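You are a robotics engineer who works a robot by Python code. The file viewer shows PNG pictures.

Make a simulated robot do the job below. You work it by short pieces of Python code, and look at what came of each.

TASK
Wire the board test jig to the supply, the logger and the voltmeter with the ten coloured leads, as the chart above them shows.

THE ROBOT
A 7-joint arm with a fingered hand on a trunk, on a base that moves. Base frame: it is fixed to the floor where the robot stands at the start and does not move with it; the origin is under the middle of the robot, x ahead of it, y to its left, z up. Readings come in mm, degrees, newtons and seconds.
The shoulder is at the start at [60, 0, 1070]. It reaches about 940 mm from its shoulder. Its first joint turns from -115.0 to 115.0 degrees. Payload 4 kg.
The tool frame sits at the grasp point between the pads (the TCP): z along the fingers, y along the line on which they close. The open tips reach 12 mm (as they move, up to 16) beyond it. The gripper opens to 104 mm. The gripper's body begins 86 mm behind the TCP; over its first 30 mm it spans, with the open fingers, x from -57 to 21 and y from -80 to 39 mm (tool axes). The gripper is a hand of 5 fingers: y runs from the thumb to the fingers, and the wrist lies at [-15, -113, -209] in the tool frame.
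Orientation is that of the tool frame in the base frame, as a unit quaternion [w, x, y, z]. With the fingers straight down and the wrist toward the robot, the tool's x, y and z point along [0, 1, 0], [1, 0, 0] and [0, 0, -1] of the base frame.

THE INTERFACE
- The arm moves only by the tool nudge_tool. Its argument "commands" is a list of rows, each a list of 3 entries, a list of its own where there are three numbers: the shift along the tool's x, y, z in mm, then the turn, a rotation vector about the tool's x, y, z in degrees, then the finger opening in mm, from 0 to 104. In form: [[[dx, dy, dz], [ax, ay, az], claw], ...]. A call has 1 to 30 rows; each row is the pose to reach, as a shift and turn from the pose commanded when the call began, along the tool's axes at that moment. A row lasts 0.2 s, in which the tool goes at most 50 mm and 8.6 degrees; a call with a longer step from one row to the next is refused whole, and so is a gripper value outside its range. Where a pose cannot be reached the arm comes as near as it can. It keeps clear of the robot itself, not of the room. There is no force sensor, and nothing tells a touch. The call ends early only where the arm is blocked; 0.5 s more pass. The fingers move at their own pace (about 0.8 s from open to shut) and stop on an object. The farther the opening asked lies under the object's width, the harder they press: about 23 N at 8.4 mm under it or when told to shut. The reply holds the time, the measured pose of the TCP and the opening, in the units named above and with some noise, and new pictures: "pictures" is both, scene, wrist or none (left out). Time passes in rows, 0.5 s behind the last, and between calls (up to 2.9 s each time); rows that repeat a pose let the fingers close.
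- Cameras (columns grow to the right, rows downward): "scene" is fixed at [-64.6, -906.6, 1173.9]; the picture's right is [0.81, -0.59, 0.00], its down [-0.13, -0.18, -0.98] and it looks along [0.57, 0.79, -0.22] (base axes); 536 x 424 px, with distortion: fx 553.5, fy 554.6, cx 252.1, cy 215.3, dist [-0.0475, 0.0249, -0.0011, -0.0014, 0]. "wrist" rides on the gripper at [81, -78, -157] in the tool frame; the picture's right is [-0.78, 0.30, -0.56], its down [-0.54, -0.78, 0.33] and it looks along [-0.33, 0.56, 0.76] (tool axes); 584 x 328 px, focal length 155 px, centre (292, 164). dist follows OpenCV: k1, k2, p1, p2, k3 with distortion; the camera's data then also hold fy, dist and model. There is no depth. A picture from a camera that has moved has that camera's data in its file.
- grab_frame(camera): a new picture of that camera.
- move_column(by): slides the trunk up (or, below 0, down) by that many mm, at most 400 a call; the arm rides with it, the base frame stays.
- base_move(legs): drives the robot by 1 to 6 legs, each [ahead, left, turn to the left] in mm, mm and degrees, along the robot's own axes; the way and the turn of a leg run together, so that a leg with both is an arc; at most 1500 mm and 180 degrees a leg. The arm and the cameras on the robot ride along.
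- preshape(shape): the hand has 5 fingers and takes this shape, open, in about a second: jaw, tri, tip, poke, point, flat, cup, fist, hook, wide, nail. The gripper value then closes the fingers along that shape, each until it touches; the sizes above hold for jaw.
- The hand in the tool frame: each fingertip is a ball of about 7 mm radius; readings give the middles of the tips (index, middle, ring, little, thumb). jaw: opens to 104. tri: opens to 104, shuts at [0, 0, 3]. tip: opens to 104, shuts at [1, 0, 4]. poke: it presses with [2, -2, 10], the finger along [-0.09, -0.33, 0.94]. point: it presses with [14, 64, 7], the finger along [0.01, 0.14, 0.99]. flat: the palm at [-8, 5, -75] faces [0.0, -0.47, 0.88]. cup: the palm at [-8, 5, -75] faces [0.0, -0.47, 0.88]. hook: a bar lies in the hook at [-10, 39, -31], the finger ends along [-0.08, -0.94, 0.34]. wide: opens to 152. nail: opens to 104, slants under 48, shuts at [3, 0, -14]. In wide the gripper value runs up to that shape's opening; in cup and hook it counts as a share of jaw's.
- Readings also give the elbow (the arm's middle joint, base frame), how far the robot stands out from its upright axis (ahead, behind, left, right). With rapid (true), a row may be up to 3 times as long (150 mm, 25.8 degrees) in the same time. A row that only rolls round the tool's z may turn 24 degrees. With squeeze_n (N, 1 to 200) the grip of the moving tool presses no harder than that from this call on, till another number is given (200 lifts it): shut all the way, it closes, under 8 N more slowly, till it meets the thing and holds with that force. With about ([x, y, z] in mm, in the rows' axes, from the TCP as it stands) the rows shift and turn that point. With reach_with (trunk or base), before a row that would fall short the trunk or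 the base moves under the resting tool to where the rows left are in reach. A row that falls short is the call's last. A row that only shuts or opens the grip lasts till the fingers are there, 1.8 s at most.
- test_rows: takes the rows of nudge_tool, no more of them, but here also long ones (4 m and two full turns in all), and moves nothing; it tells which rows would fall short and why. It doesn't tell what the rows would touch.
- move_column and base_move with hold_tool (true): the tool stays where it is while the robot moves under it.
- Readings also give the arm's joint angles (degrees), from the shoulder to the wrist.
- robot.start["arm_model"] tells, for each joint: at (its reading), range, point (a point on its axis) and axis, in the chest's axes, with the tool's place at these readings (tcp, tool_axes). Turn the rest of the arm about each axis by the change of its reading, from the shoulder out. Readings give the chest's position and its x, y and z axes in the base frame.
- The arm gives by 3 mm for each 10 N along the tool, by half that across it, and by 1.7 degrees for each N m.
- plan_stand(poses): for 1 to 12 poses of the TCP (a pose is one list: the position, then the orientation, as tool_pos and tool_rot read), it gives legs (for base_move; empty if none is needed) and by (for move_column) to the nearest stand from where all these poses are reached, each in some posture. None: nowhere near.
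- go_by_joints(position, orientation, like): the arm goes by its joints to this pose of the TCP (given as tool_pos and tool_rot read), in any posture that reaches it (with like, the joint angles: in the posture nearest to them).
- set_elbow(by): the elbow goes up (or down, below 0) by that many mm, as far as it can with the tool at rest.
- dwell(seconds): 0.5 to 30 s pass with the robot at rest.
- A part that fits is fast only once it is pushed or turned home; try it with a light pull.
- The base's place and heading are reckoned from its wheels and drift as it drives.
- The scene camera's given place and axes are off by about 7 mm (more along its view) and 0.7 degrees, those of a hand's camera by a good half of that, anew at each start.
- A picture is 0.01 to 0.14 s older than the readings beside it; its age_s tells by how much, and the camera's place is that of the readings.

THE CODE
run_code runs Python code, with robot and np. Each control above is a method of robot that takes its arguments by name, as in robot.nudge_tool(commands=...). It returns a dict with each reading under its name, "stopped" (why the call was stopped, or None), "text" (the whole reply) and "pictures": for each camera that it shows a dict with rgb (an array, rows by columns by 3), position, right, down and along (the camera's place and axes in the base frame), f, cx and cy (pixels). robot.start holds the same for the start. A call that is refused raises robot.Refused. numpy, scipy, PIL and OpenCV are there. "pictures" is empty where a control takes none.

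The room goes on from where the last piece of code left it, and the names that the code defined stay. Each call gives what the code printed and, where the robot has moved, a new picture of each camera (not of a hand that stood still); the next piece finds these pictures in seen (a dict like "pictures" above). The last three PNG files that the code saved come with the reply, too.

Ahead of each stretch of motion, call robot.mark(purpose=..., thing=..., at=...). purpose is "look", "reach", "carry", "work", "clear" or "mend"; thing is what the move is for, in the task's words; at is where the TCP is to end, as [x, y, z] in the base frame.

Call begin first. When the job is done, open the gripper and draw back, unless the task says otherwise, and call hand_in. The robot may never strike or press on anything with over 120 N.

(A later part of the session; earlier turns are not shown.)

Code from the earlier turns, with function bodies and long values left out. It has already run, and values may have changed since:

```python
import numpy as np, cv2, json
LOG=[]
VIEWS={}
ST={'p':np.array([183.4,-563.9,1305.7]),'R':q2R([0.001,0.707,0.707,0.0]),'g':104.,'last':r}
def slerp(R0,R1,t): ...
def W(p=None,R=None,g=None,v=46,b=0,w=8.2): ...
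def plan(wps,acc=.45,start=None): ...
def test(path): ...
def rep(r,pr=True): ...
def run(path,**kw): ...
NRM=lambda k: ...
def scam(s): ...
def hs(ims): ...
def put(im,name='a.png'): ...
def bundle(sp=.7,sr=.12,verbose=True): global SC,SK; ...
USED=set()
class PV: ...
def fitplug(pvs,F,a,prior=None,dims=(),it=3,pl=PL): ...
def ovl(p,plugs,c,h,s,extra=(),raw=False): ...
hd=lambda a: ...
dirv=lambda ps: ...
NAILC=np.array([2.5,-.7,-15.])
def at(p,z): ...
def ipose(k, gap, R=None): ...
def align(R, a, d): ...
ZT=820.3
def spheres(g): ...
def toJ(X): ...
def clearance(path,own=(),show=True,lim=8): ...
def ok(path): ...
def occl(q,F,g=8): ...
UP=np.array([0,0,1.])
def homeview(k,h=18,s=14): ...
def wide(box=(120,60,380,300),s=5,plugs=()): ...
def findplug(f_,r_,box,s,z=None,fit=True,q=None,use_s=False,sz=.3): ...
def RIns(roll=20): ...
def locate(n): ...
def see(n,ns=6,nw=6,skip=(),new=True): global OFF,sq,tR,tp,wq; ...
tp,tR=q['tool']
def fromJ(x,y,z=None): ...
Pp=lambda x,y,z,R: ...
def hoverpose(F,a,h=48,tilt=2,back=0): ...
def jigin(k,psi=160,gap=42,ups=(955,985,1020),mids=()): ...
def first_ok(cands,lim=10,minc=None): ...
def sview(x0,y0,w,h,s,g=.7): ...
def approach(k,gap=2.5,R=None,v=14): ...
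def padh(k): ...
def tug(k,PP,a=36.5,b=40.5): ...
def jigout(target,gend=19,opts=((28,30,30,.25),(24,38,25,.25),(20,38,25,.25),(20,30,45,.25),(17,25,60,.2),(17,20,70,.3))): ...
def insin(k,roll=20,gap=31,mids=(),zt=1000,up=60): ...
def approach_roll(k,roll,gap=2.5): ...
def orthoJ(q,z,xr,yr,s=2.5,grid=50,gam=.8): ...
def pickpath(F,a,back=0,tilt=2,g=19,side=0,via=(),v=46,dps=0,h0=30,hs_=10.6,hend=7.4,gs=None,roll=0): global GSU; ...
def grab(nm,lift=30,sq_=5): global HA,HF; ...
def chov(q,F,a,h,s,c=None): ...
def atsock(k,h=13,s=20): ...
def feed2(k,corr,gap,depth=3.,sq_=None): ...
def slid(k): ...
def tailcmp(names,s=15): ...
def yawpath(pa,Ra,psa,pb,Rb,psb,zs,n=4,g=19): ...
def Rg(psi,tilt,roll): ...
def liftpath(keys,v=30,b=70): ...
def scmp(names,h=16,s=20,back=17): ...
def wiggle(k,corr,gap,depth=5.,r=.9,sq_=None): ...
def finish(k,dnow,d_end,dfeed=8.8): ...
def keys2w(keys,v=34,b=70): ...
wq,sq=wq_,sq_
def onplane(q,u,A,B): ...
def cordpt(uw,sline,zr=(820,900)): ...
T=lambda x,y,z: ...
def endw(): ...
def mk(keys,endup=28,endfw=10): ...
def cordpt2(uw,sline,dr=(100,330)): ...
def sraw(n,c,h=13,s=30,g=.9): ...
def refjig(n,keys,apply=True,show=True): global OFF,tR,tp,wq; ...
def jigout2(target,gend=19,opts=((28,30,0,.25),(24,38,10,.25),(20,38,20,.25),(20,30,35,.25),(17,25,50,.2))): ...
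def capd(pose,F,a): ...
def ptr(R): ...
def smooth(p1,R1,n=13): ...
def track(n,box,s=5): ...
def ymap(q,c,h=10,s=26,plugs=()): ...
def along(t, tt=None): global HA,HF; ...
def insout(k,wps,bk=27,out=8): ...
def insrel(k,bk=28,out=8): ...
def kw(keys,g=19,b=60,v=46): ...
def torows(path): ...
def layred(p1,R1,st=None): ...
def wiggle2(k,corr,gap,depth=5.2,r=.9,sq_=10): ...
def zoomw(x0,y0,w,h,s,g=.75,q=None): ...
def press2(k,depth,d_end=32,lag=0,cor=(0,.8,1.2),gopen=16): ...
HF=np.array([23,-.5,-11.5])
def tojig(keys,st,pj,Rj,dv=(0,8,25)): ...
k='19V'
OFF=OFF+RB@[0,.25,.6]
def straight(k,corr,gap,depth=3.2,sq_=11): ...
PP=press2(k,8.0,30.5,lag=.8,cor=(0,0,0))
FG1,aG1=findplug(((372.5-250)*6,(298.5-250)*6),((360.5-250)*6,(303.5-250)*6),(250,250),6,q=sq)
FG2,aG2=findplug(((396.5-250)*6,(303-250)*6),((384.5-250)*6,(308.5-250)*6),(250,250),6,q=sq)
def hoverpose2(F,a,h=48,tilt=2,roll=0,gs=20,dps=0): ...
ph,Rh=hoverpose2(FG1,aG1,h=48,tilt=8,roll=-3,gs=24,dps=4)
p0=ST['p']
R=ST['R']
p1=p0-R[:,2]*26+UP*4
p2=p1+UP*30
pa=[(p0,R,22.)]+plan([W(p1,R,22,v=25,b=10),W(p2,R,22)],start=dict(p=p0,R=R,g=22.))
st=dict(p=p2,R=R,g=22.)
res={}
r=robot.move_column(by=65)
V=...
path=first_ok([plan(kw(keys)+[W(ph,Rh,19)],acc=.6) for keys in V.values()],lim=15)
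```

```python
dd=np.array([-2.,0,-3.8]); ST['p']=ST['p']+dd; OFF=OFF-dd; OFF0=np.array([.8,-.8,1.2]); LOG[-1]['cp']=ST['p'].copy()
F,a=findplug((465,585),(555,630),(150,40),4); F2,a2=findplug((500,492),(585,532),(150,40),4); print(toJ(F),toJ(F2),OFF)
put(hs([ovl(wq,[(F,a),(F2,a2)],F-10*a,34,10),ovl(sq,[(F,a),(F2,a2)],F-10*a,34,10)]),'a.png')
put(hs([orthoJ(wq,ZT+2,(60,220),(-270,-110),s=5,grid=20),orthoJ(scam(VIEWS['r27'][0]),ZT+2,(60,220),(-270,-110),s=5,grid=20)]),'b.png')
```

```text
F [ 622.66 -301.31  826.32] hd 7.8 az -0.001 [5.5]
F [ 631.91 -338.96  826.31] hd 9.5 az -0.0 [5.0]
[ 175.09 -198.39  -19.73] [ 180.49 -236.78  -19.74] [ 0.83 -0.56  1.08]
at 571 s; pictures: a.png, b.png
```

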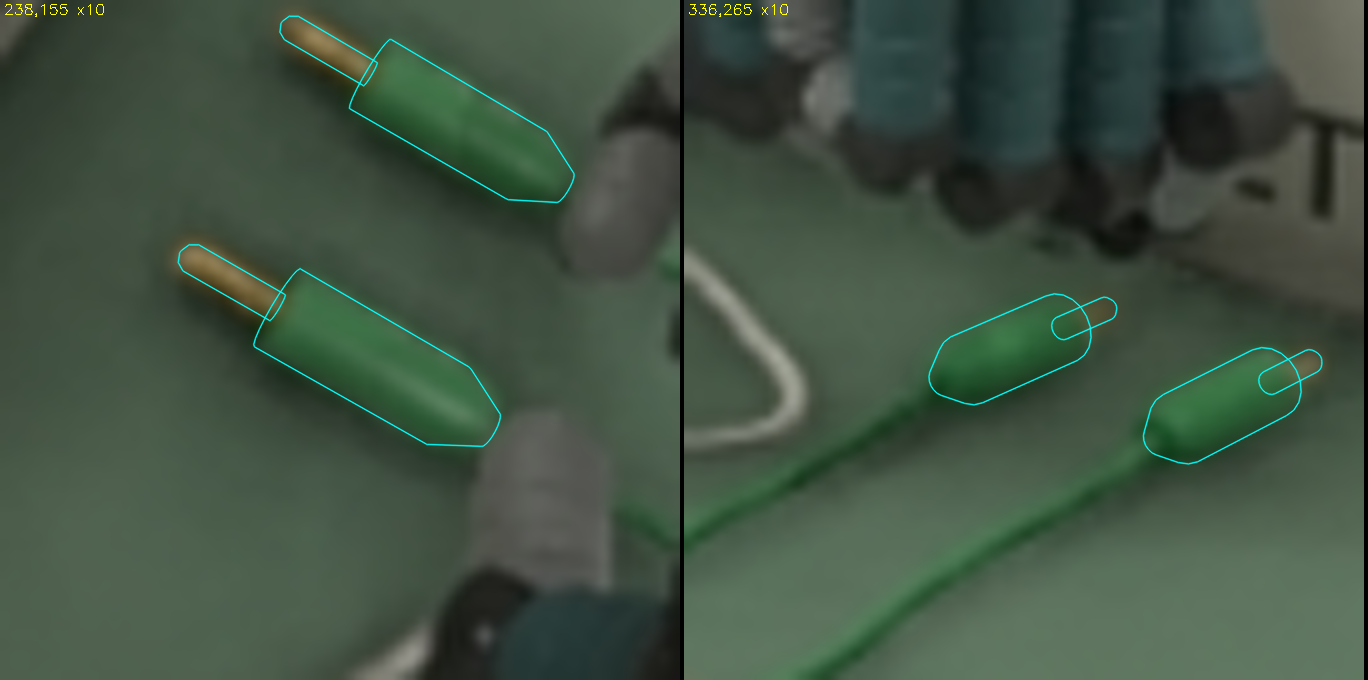

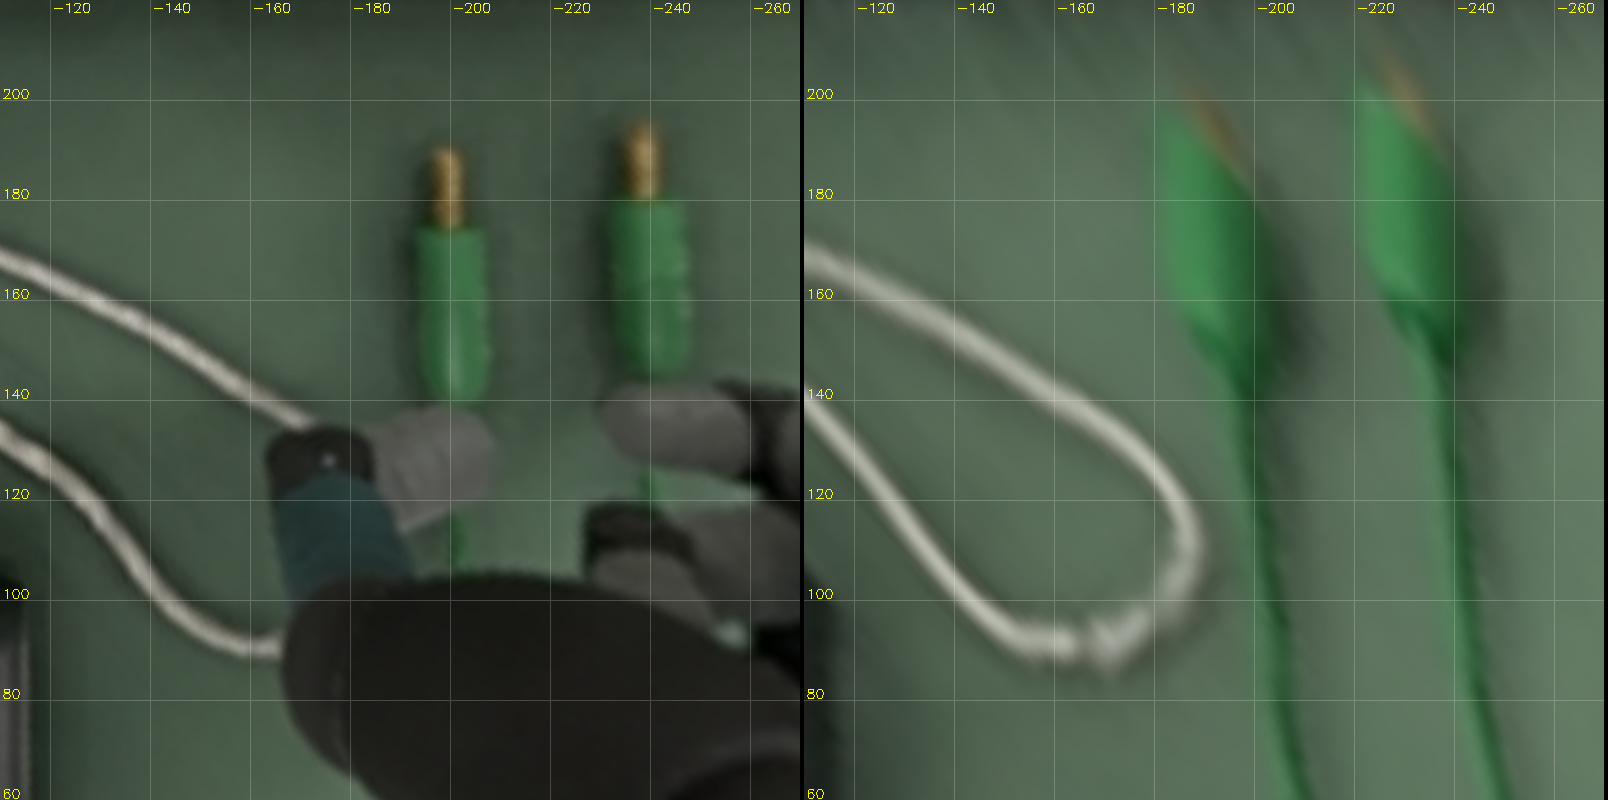

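```python
pth=pickpath(F,a,g=18,gs=23.8,roll=-2,tilt=8,hend=7.3,side=-.5); ok(pth); clearance(pth,lim=10); print(capd(pth[-1],F2,a2))
robot.mark(purpose='reach',thing='green lead plug',at=[float(v) for v in pth[-1][0]])
run(pth)
robot.mark(purpose='carry',thing='green lead plug to logger CH2',at=[float(v) for v in ST['p']+UP*30])
grab('g1'); HA=np.array([.99,0,.14]); HF=HF+[0,0,2.5]
def inhand2(use='ws',show=True,it=3,sm=-30,a0=None,sa=.08):
    global HF,HA
    F=tp+tR@HF; a=tR@HA; a0=HA.copy() if a0 is None else a0
    def prior(F_,a_):
        f=tR.T@(F_-tp); b=tR.T@a_; c=f-b*(f[0]-3.5)/b[0]
        return np.array([(c[1]-0)/1.,(c[2]+12)/2.,b[1]/.06,(b[2]-a0[2])/sa])
    pv=([PV(wq,F,a,occl(wq,F),smin=sm)] if 'w' in use else [])+([PV(sq,F,a,occl(sq,F),smin=-33)] if 's' in use else [])
    o=fitplug(pv,F,a,prior,it=it); HF=tR.T@(o[0]-tp); HA=tR.T@o[1]
    print('HF',HF,'HA',HA.round(3),'tip',HF+15*HA,'at pads',HF+HA*(3-HF[0])/HA[0],'sd',o[3],o[4])
    if show: put(hs([ovl(wq,[o[:2]],o[0]-5*o[1],26,11),ovl(sq,[o[:2]],o[0]-5*o[1],26,11)]))
    return o[:2]
o=inhand2(); put(wide((150,40,450,328),3),'b.png')
```

```text
5 rows; near: {'bench': (-3.2, 4, (1, -35, -13)), 'instr': (8.0, 4, (84, -83, -164))}
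(-4.5, array([  5.,  32., -21.]))
t=572.8 cmd=[ 597.8 -303.7  811.3] d=[ 0.6 -1.7  1.3] dr=[-0.1  0.4 -0.1] gw=17.5 idx=[  2.5  15.  -14.1] th=[  2.1 -16.9 -15.1] q=[-21  97 -52  75  59  19  53] ch=1283.8 
t=573.9 cmd=[ 597.8 -303.7  811.3] d=[ 0.4 -1.9  0.4] dr=[-0.   0.4  0. ] gw=10.7 idx=[  3.2  10.4 -15.3] th=[  2.9 -12.9 -16.4] q=[-21  97 -52  75  59  19  52] ch=1283.8 
t=575.2 cmd=[ 597.8 -303.7  841.3] d=[-0.3 -1.3 -0.8] dr=[0.1 0.4 0. ] gw=7.5 idx=[  3.9  10.7 -13.8] th=[  2.  -12.3 -15.6] q=[-21  93 -52  79  58  19  50] ch=1283.9 
g1 OFF [ 1.2 -0.7  1. ] dR [-0.   0.4  0.3] nsock 0 vents [(2, 800, -104, 2.2)]
HF [24.9  -1.46 -8.12] HA [ 0.98 -0.06  0.18] tip [39.63 -2.39 -5.42] at pads [  3.    -0.1  -12.14] sd [0.43 0.8  1.65 0.64 1.22] [6.3, 2.9]
at 575 s; pictures: scene, wrist, a.png, b.png
```

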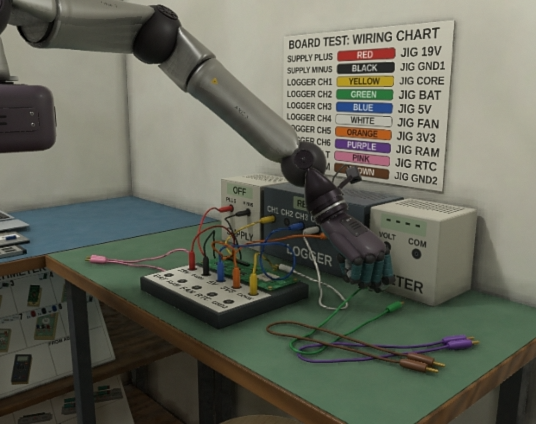

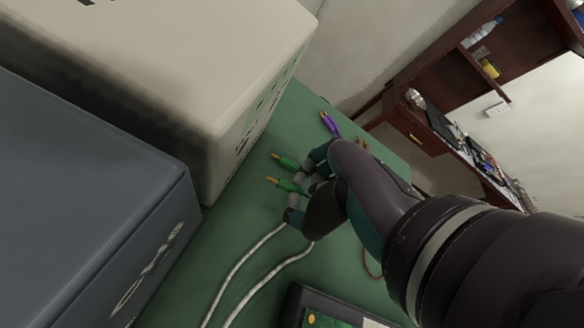

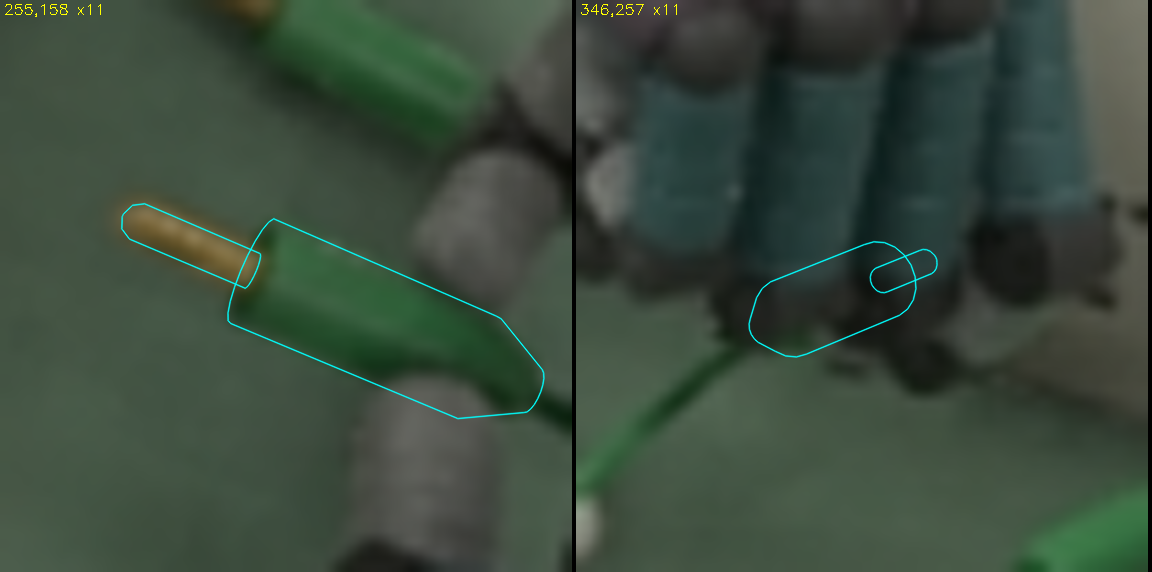

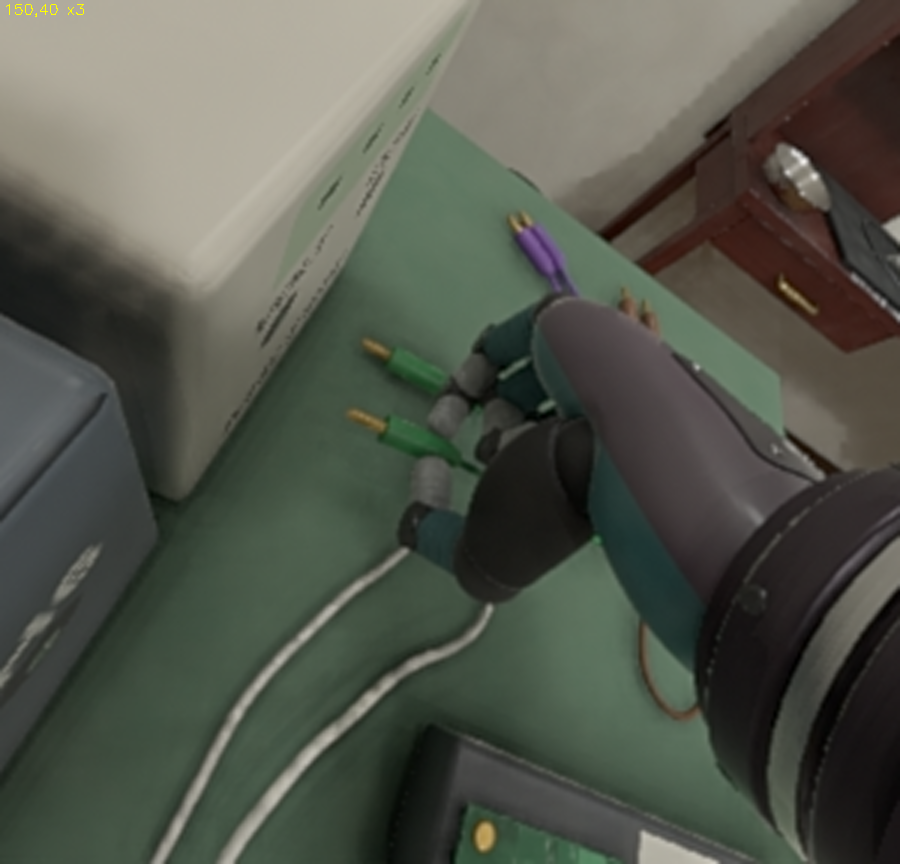

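```python
c=[plan(liftpath(keys,v=28)) for keys in (
 [((125,-185,945),(10,15,0)),((55,-150,1070),(20,35,0)),((-10,-150,1190),(25,45,0))],
 [((125,-185,945),(10,15,0)),((55,-150,1070),(30,30,0)),((0,-150,1190),(45,40,0))],
 [((125,-185,945),(5,15,0)),((55,-150,1070),(0,25,0)),((0,-150,1190),(-10,35,0))])]
pth=first_ok(c,lim=12)
robot.mark(purpose='carry',thing='green lead, drawn out from under the brown and purple ones',at=[float(v) for v in pth[-1][0]])
run(pth,squeeze_n=9)
see('g2',3,3); put(sview(230,170,260,220,5),'a.png')
```

```text
variant 0 15 rows; near: {}
t=578.8 cmd=[ 440.4 -268.2 1176.3] d=[ 1.9 -1.   0.9] dr=[-0.1  0.5 -0.5] gw=6.4 idx=[  3.6   9.4 -13.7] th=[  2.  -12.7 -15. ] q=[ 39  11   4 141 -20 -29  69] ch=1282.4 
g2 OFF [ 2.5 -1.8  1.5] dR [-0.2  0.5 -0.4] nsock 3 vents [(0, 800, -95, 8.4), (1, 800, -35, 2.8)]
at 580 s; pictures: scene, wrist, a.png
```

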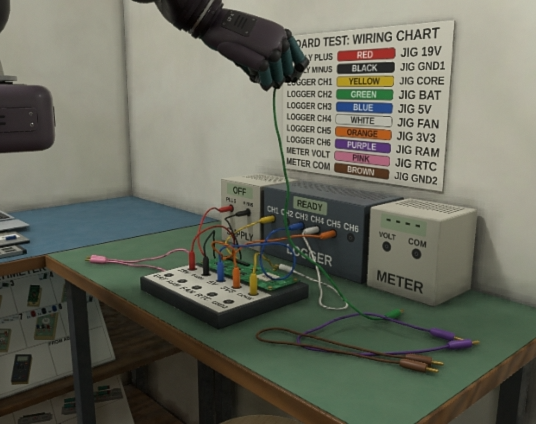

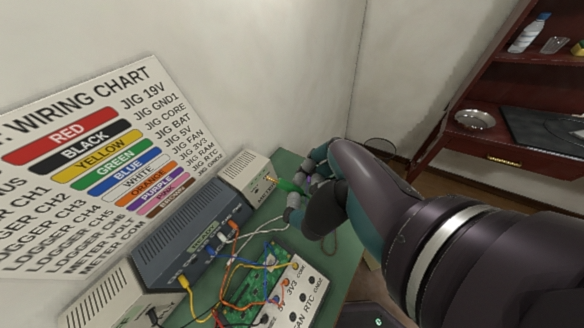

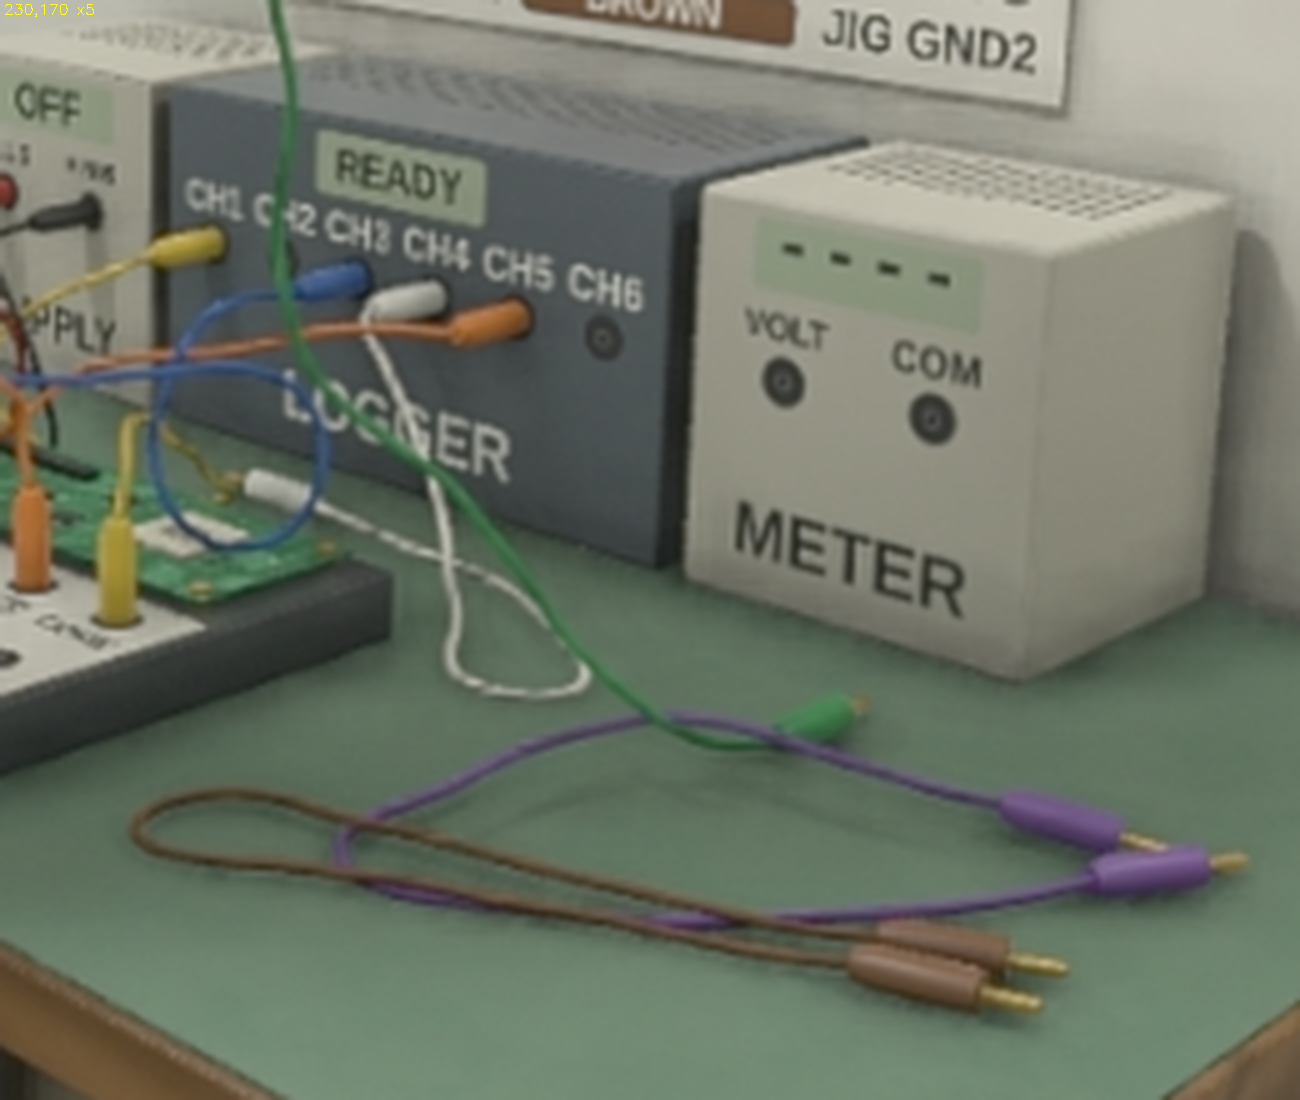

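```python
c=[plan(liftpath(keys,v=22)) for keys in (
 [((15,50,1185),(40,40,0))],[((30,55,1190),(30,35,0))],[((50,60,1190),(20,30,0))])]
pth=first_ok(c,lim=12)
robot.mark(purpose='carry',thing='green lead, drawn out from under the purple one',at=[float(v) for v in pth[-1][0]])
run(pth)
see('g3',3,3); put(sview(210,170,280,220,5),'a.png'); put(orthoJ(wq,ZT+3,(-150,240),(-450,-90),s=2.4),'c.png')
```

```text
variant 0 11 rows; near: {}
t=582.6 cmd=[ 441.9  -64.3 1170.1] d=[ 3.  -0.2  2.1] dr=[-0.1  0.3 -0.3] gw=6.7 idx=[  3.7   8.9 -14.6] th=[  3.  -12.3 -15.3] q=[  6   6  15 146  36 -27  32] ch=1284.3 
g3 OFF [ 2.3 -0.4  1.4] dR [-0.1  0.3 -0.2] nsock 4 vents [(0, 583, -99, 7.0)]
at 583 s; pictures: scene, wrist, a.png, c.png
```

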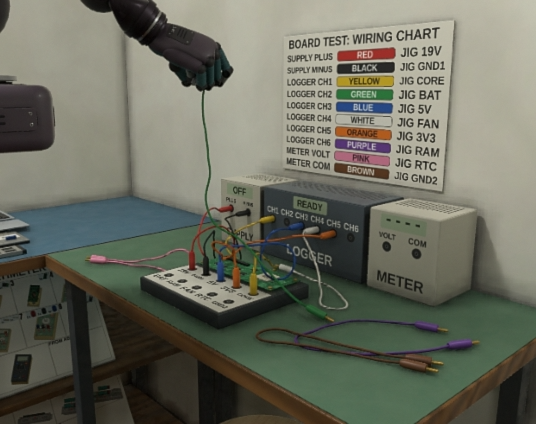

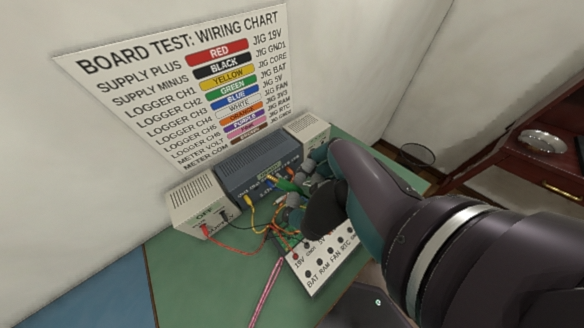

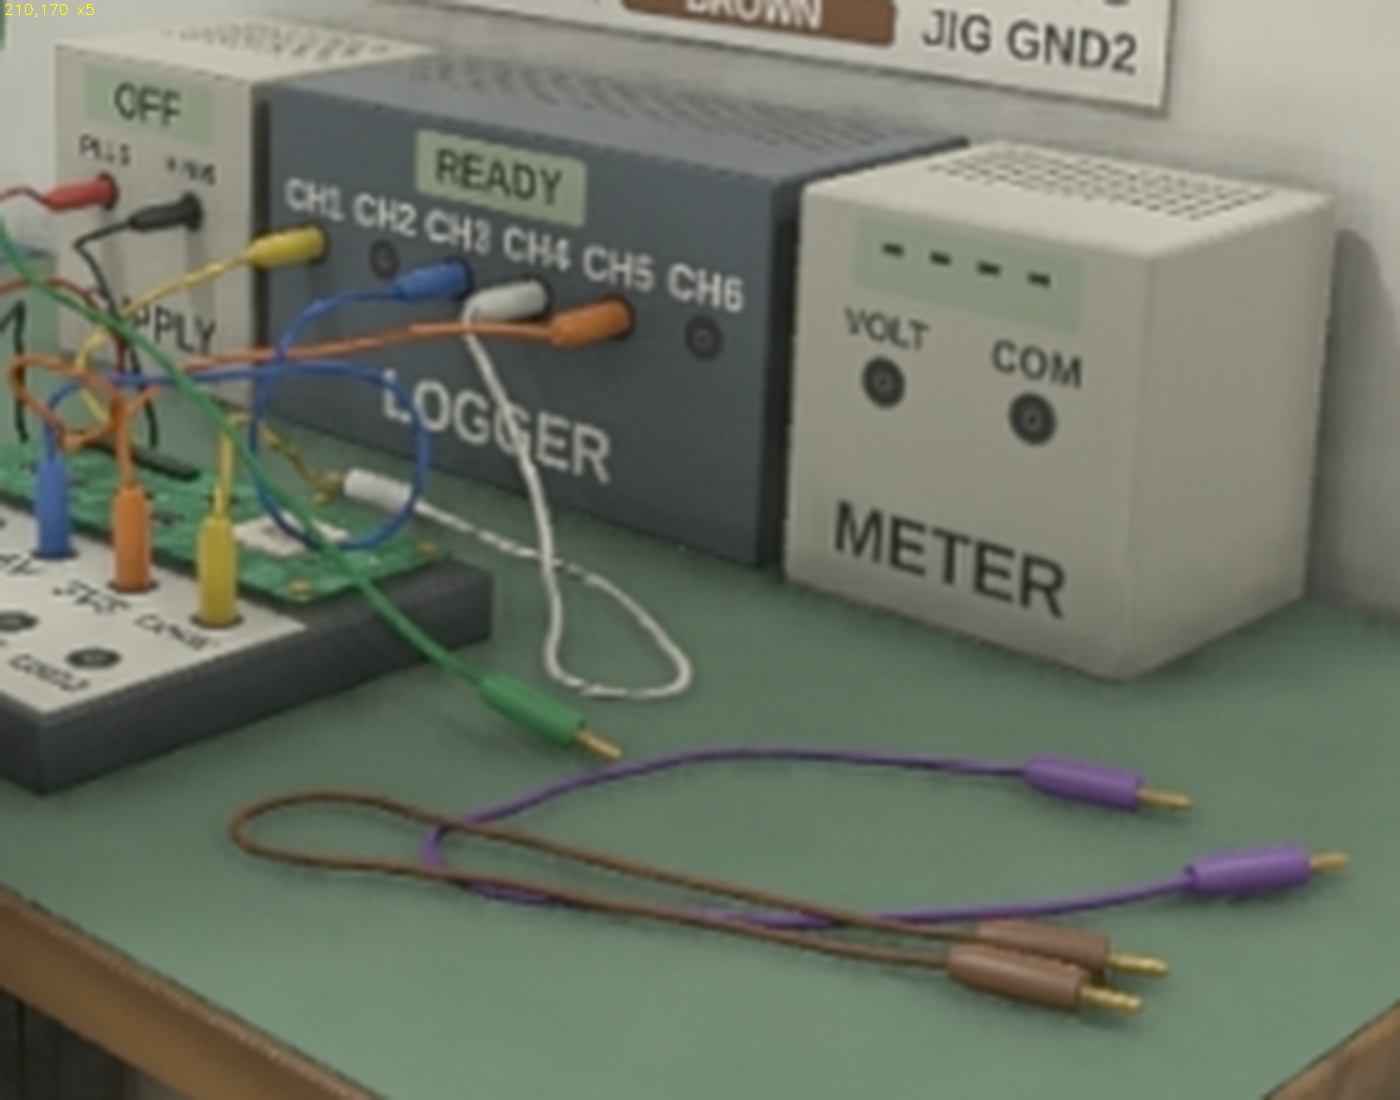

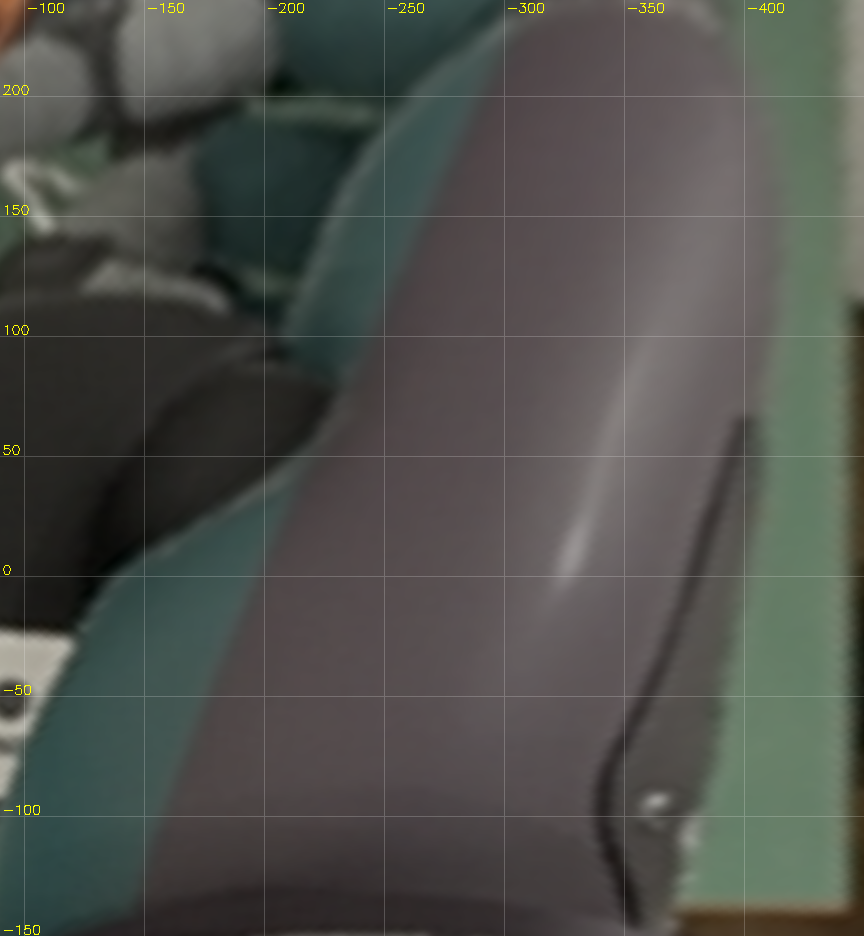

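```python
see('g_hi',5,7)
put(cv2.resize(np.clip(sq['rgbf'],0,255).astype(np.uint8),None,fx=2.2,fy=2.2,interpolation=cv2.INTER_CUBIC),'a.png')
put(cv2.resize(np.clip(wq['rgbf'],0,255).astype(np.uint8),None,fx=2.2,fy=2.2,interpolation=cv2.INTER_CUBIC),'b.png')
print(ST['p'],toJ(ST['p']),HF,HA)
```

```text
g_hi OFF [ 2.3 -0.4  1.4] dR [-0.1  0.3 -0.2] nsock 4 vents [(0, 583, -101, 7.1)]
[ 441.88  -64.35 1170.08] [ 19.18  55.62 324.03] [24.9  -1.46 -8.12] [ 0.98 -0.06  0.18]
at 583 s; pictures: a.png, b.png
```

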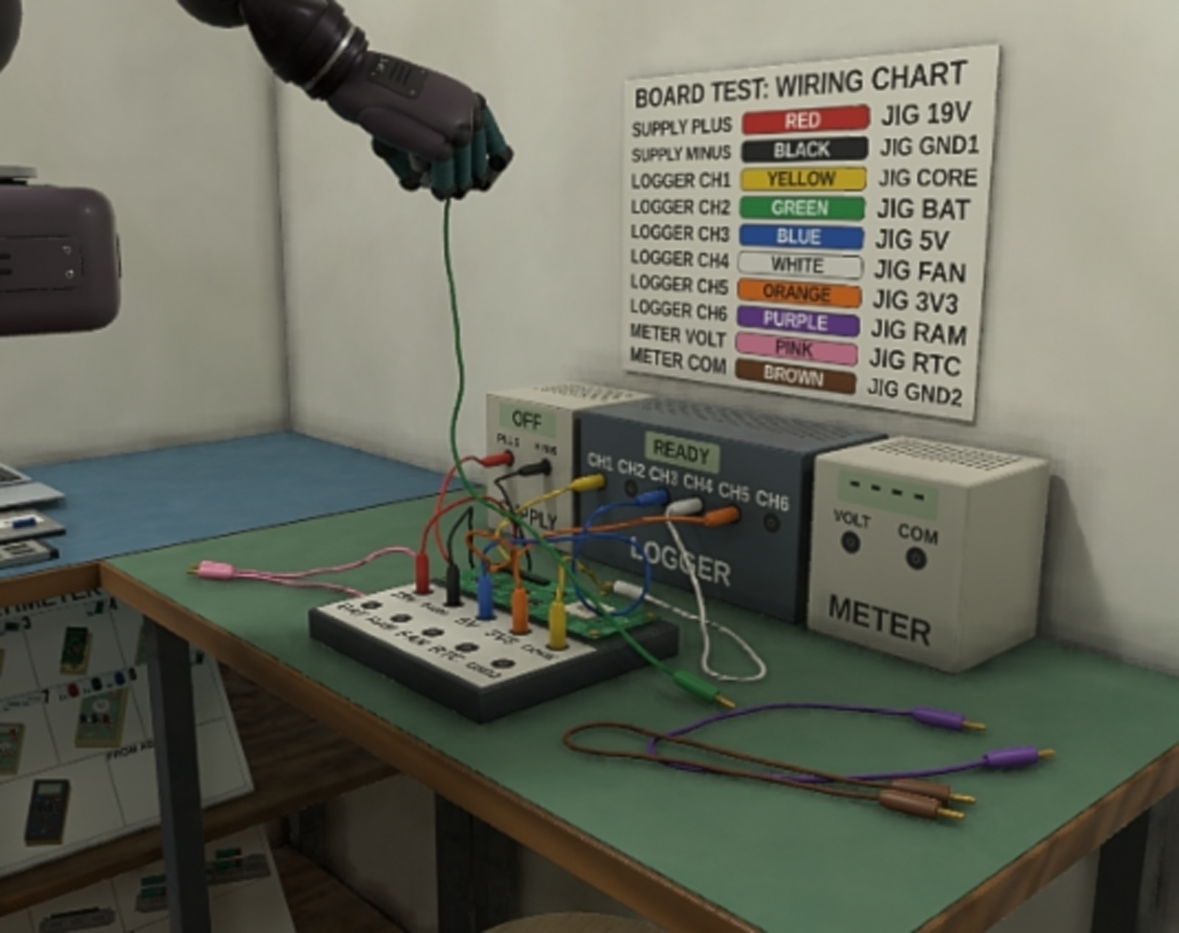

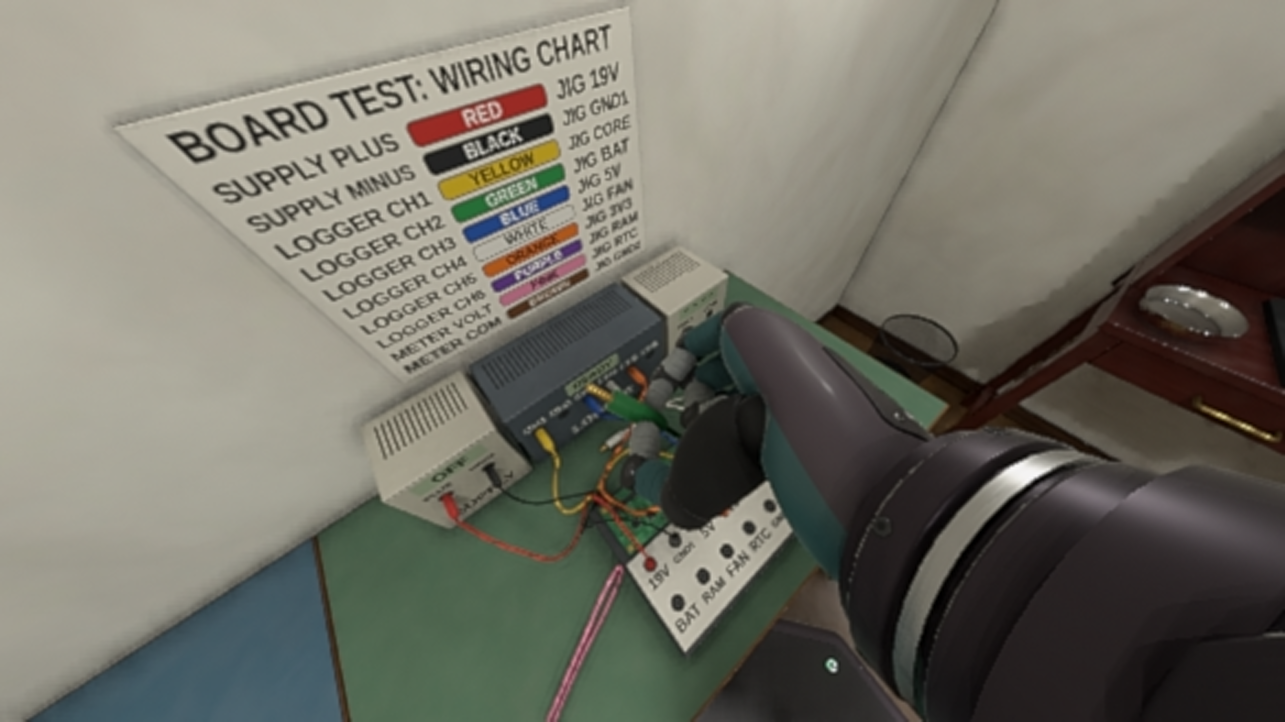

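```python
put(sview(180,180,180,160,7),'a.png')
put(zoomw(210,150,150,150,7),'b.png')
F,a=inhand2(a0=HA.copy(),show=False)
put(hs([ovl(wq,[(F,a)],F-5*a,26,11)]),'c.png')
print(toJ(sq['position']))
```

```text
HF [25.23 -0.04 -7.4 ] HA [0.98 0.   0.2 ] tip [39.95  0.02 -4.48] at pads [  3.    -0.14 -11.81] sd [0.45 0.18 0.7  0.4  0.77] [13.0, 5.6]
[-567.41 -728.72  326.16]
at 583 s; pictures: a.png, b.png, c.png
```

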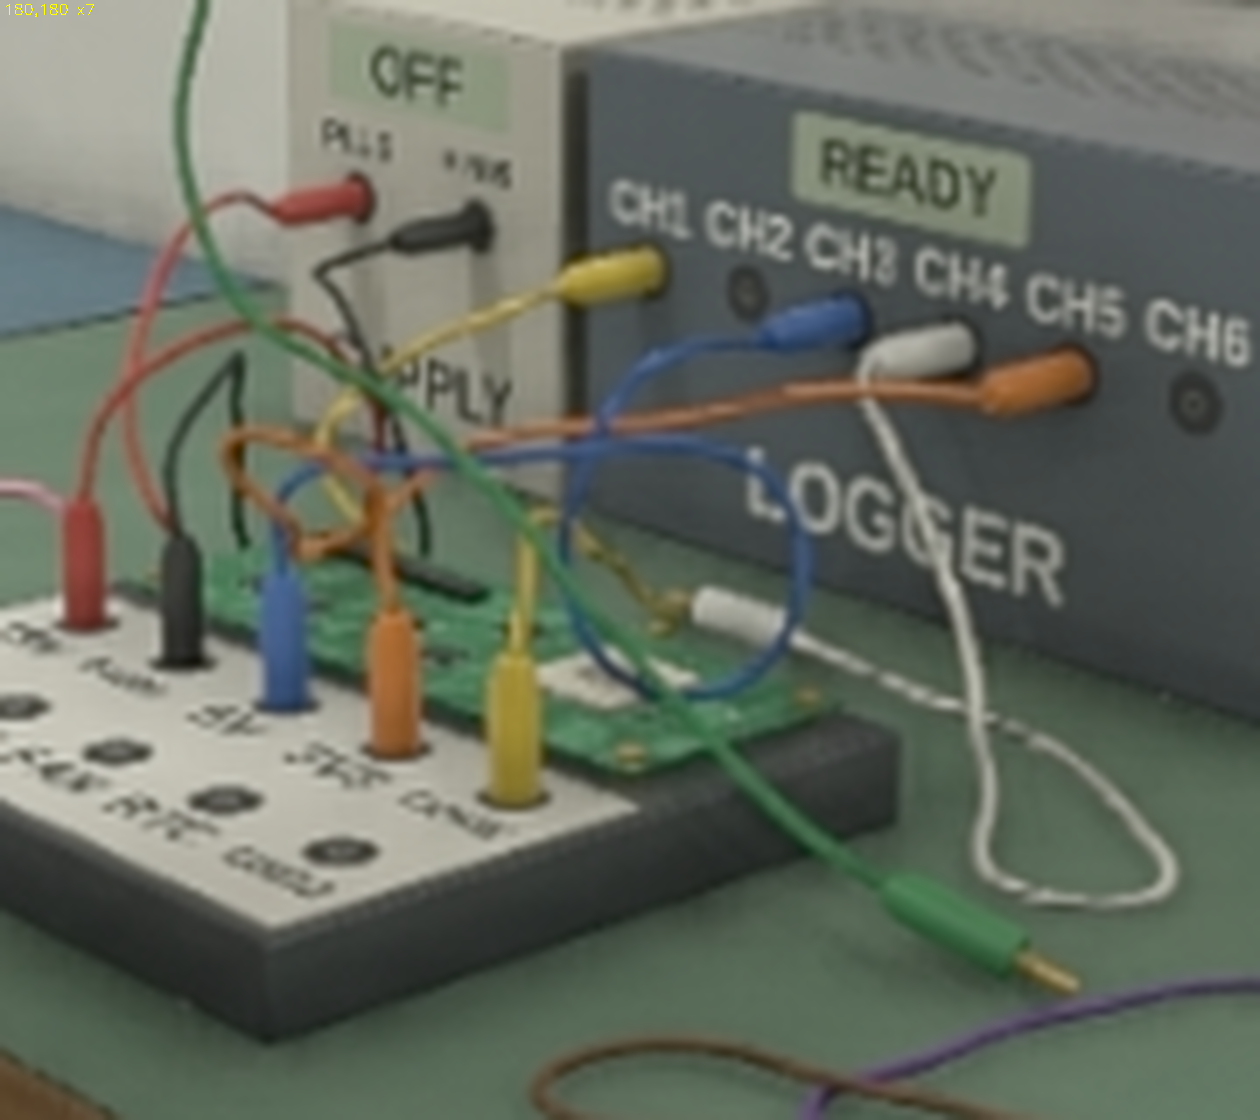

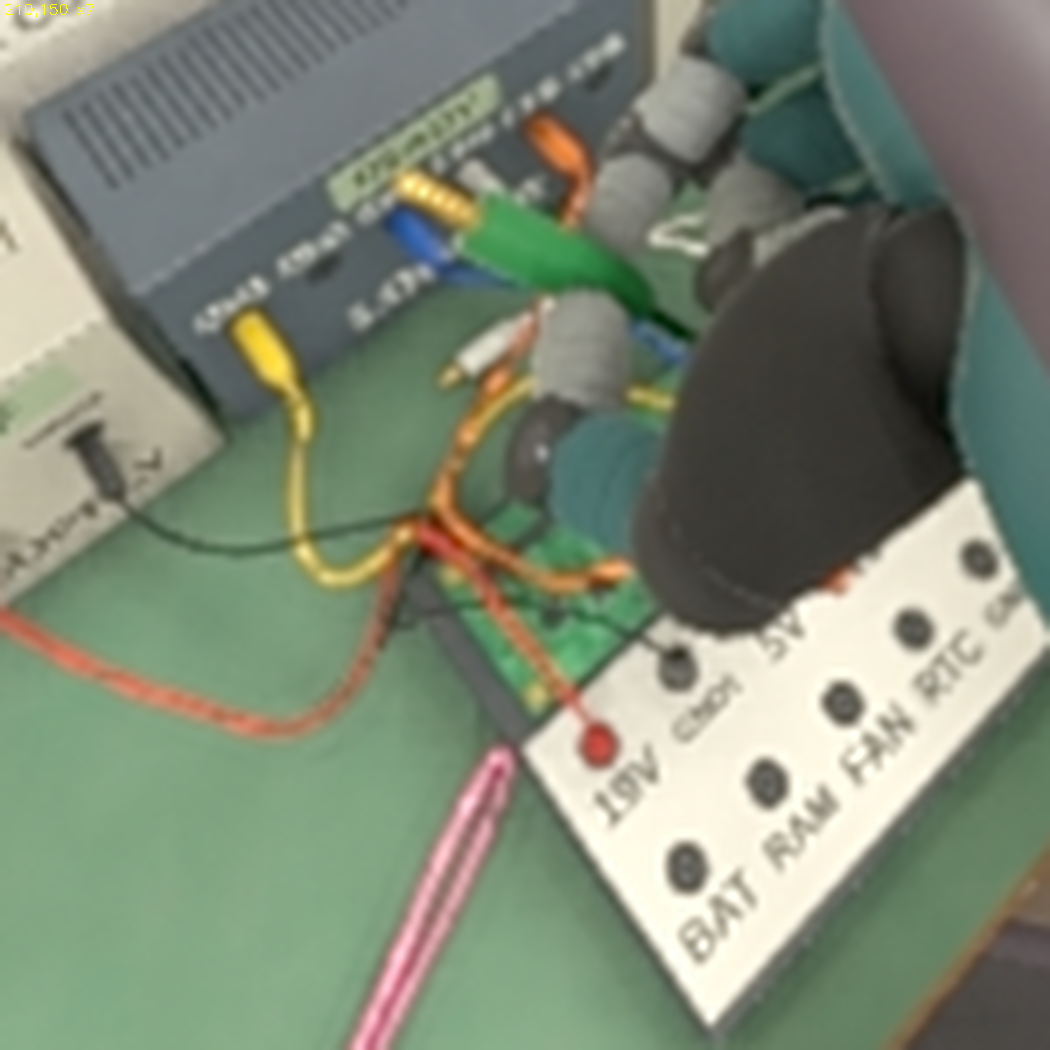

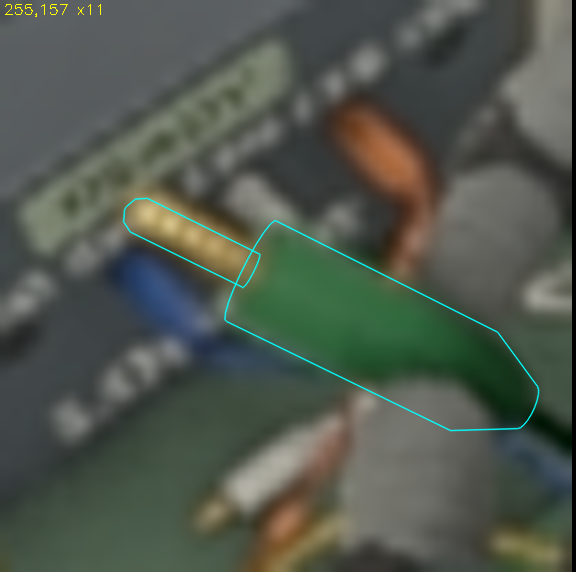

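```python
k='CH2'; print(USED)
def pinvis(p,R,g=0):
    S_=spheres(g); C=p+S_[:,:3]@R.T; out=[]
    for s_ in (15,8,0,-8):
        P=p+R@(HF+s_*HA); d=sq['position']-P; d/=np.linalg.norm(d); t=np.clip((C-P)@d,0,None); out.append(round(float((np.linalg.norm(C-P-t[:,None]*d,axis=1)-S_[:,3]).min()),1))
    return out
for roll in (-8,-5,-2,2,6,10,15,20,24):
    R=align(RIns(roll),HA,-NRM(k)); res=[]
    for gap,g in ((31,0),(2.5,0),(-8,0),(-8,16)):
        w=clearance([(ipose(k,gap,R)-OFF,R,g)],show=False); res.append({n:v[0] for n,v in w.items() if v[0]<14})
    print(roll,pinvis(ipose(k,31,R),R),res)
```

```text
{'CORE', 'CH5', 'GND1', 'CH3', '5V', 'MINUS', 'PLUS', '19V', 'CH4', 'CH1', '3V3'}
-8 [-6.2, -2.9, -3.6, -4.3] [{}, {'CH3': 2.0, 'CH1': 3.8}, {'CH3': -2.3, 'CH1': -1.8}, {'CH3': -3.1, 'CH1': -4.8}]
-5 [-7.6, -3.9, -4.7, -5.7] [{}, {'CH3': 3.6, 'CH1': 3.3}, {'CH3': -0.2, 'CH1': -2.5}, {'CH3': -1.8, 'CH1': -5.9}]
-2 [-5.5, -4.6, -5.5, -6.8] [{}, {'CH3': 5.3, 'CH1': 2.9}, {'CH3': 2.0, 'CH1': -3.0}, {'CH3': -0.5, 'CH1': -6.6}]
2 [-2.7, -4.4, -5.3, -6.3] [{}, {'CH3': 7.7, 'CH1': 2.7}, {'CH3': 4.4, 'CH1': -3.3}, {'CH3': 1.4, 'CH1': -7.0}]
6 [0.1, -3.3, -4.0, -4.6] [{}, {'CH3': 9.2, 'CH1': 2.9}, {'CH3': 6.1, 'CH1': -3.1}, {'CH3': 3.5, 'CH1': -6.7}]
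10 [2.1, -1.6, -2.4, -3.9] [{}, {'CH3': 10.8, 'CH1': 3.3}, {'CH3': 8.0, 'CH1': -2.5}, {'CH3': 5.6, 'CH1': -5.6}]
15 [3.8, 0.7, -1.0, -3.4] [{}, {'CH3': 12.9, 'CH1': 4.3}, {'CH3': 10.4, 'CH1': -3.6}, {'CH3': 8.4, 'CH1': -5.0}]
20 [5.9, 3.0, 0.5, -2.8] [{}, {'CH1': 3.0}, {'CH3': 12.8, 'CH1': -6.0}, {'CH3': 11.2, 'CH1': -7.4}]
24 [7.6, 4.9, 1.8, -2.1] [{}, {'CH1': 2.3}, {'CH1': -7.4}, {'CH3': 13.5, 'CH1': -8.5}]
at 583 s; pictures: none, as the robot has not moved
```

```python
k='CH2'; OFF=OFF0.copy()
Ri=align(RIns(19),HA,-NRM(k)); pi=ipose(k,31,Ri)-OFF0; p0,R0=ST['p'],ST['R']
Rm=slerp(R0,Ri,.55)
w=[W(Pp(115,55,1065,Rm),Rm,0,v=34,b=80),W(pi+UP*45+NRM(k)*6,slerp(R0,Ri,.97),0,v=30,b=30),W(pi,Ri,0,v=14)]
path=plan(w); R10=align(RIns(10),HA,-NRM(k))
full=path+[(ipose(k,-12,R10)-OFF0,R10,0.)]
print(test(full)); clearance(path,lim=15); print(LOG[-1]['gw'])
ok(full)
robot.mark(purpose='carry',thing='green plug to CH2',at=[float(v) for v in pi])
run(path,squeeze_n=9)
see('g_h',6,7)
F,a=inhand2(a0=HA.copy())
put(hs([sview(180,150,190,190,5),zoomw(200,110,170,170,5)]),'b.png')
put(hs([ymap(wq,F+8*a,10,20,[(F,a)]),ymap(sq,F+8*a,8,25,[(F,a)])]),'c.png')
```

```text
every row is in reach
fingertips at the last pose, as now bent (base frame): [[621.0, -48.0, 908.0], [598.0, -32.0, 947.0], [581.0, -31.0, 950.0], [568.0, -30.0, 952.0], [617.0, -26.0, 905.0]]
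13 rows; near: {}
6.7
t=585.9 cmd=[575.  -46.7 892.4] d=[ 1.5 -1.5  1.5] dr=[-0.1  0.6 -0.3] gw=6.8 idx=[  3.7   8.9 -14.6] th=[  3.  -12.3 -15.3] q=[-18  77  12  78 104 -72 -13] ch=1283.8 
g_h OFF [0.1 0.3 1.7] dR [ 0.1  0.6 -0.1] nsock 0 vents [(0, 800, -107, 2.8), (1, 800, -27, 2.8)]
HF [26.51  0.   -8.79] HA [ 0.99 -0.01  0.15] tip [41.34 -0.13 -6.59] at pads [  3.     0.21 -12.29] sd [0.36 0.82 0.76 0.76 0.75] [7.0, 5.5]
at 587 s; pictures: scene, wrist, a.png, b.png, c.png
```

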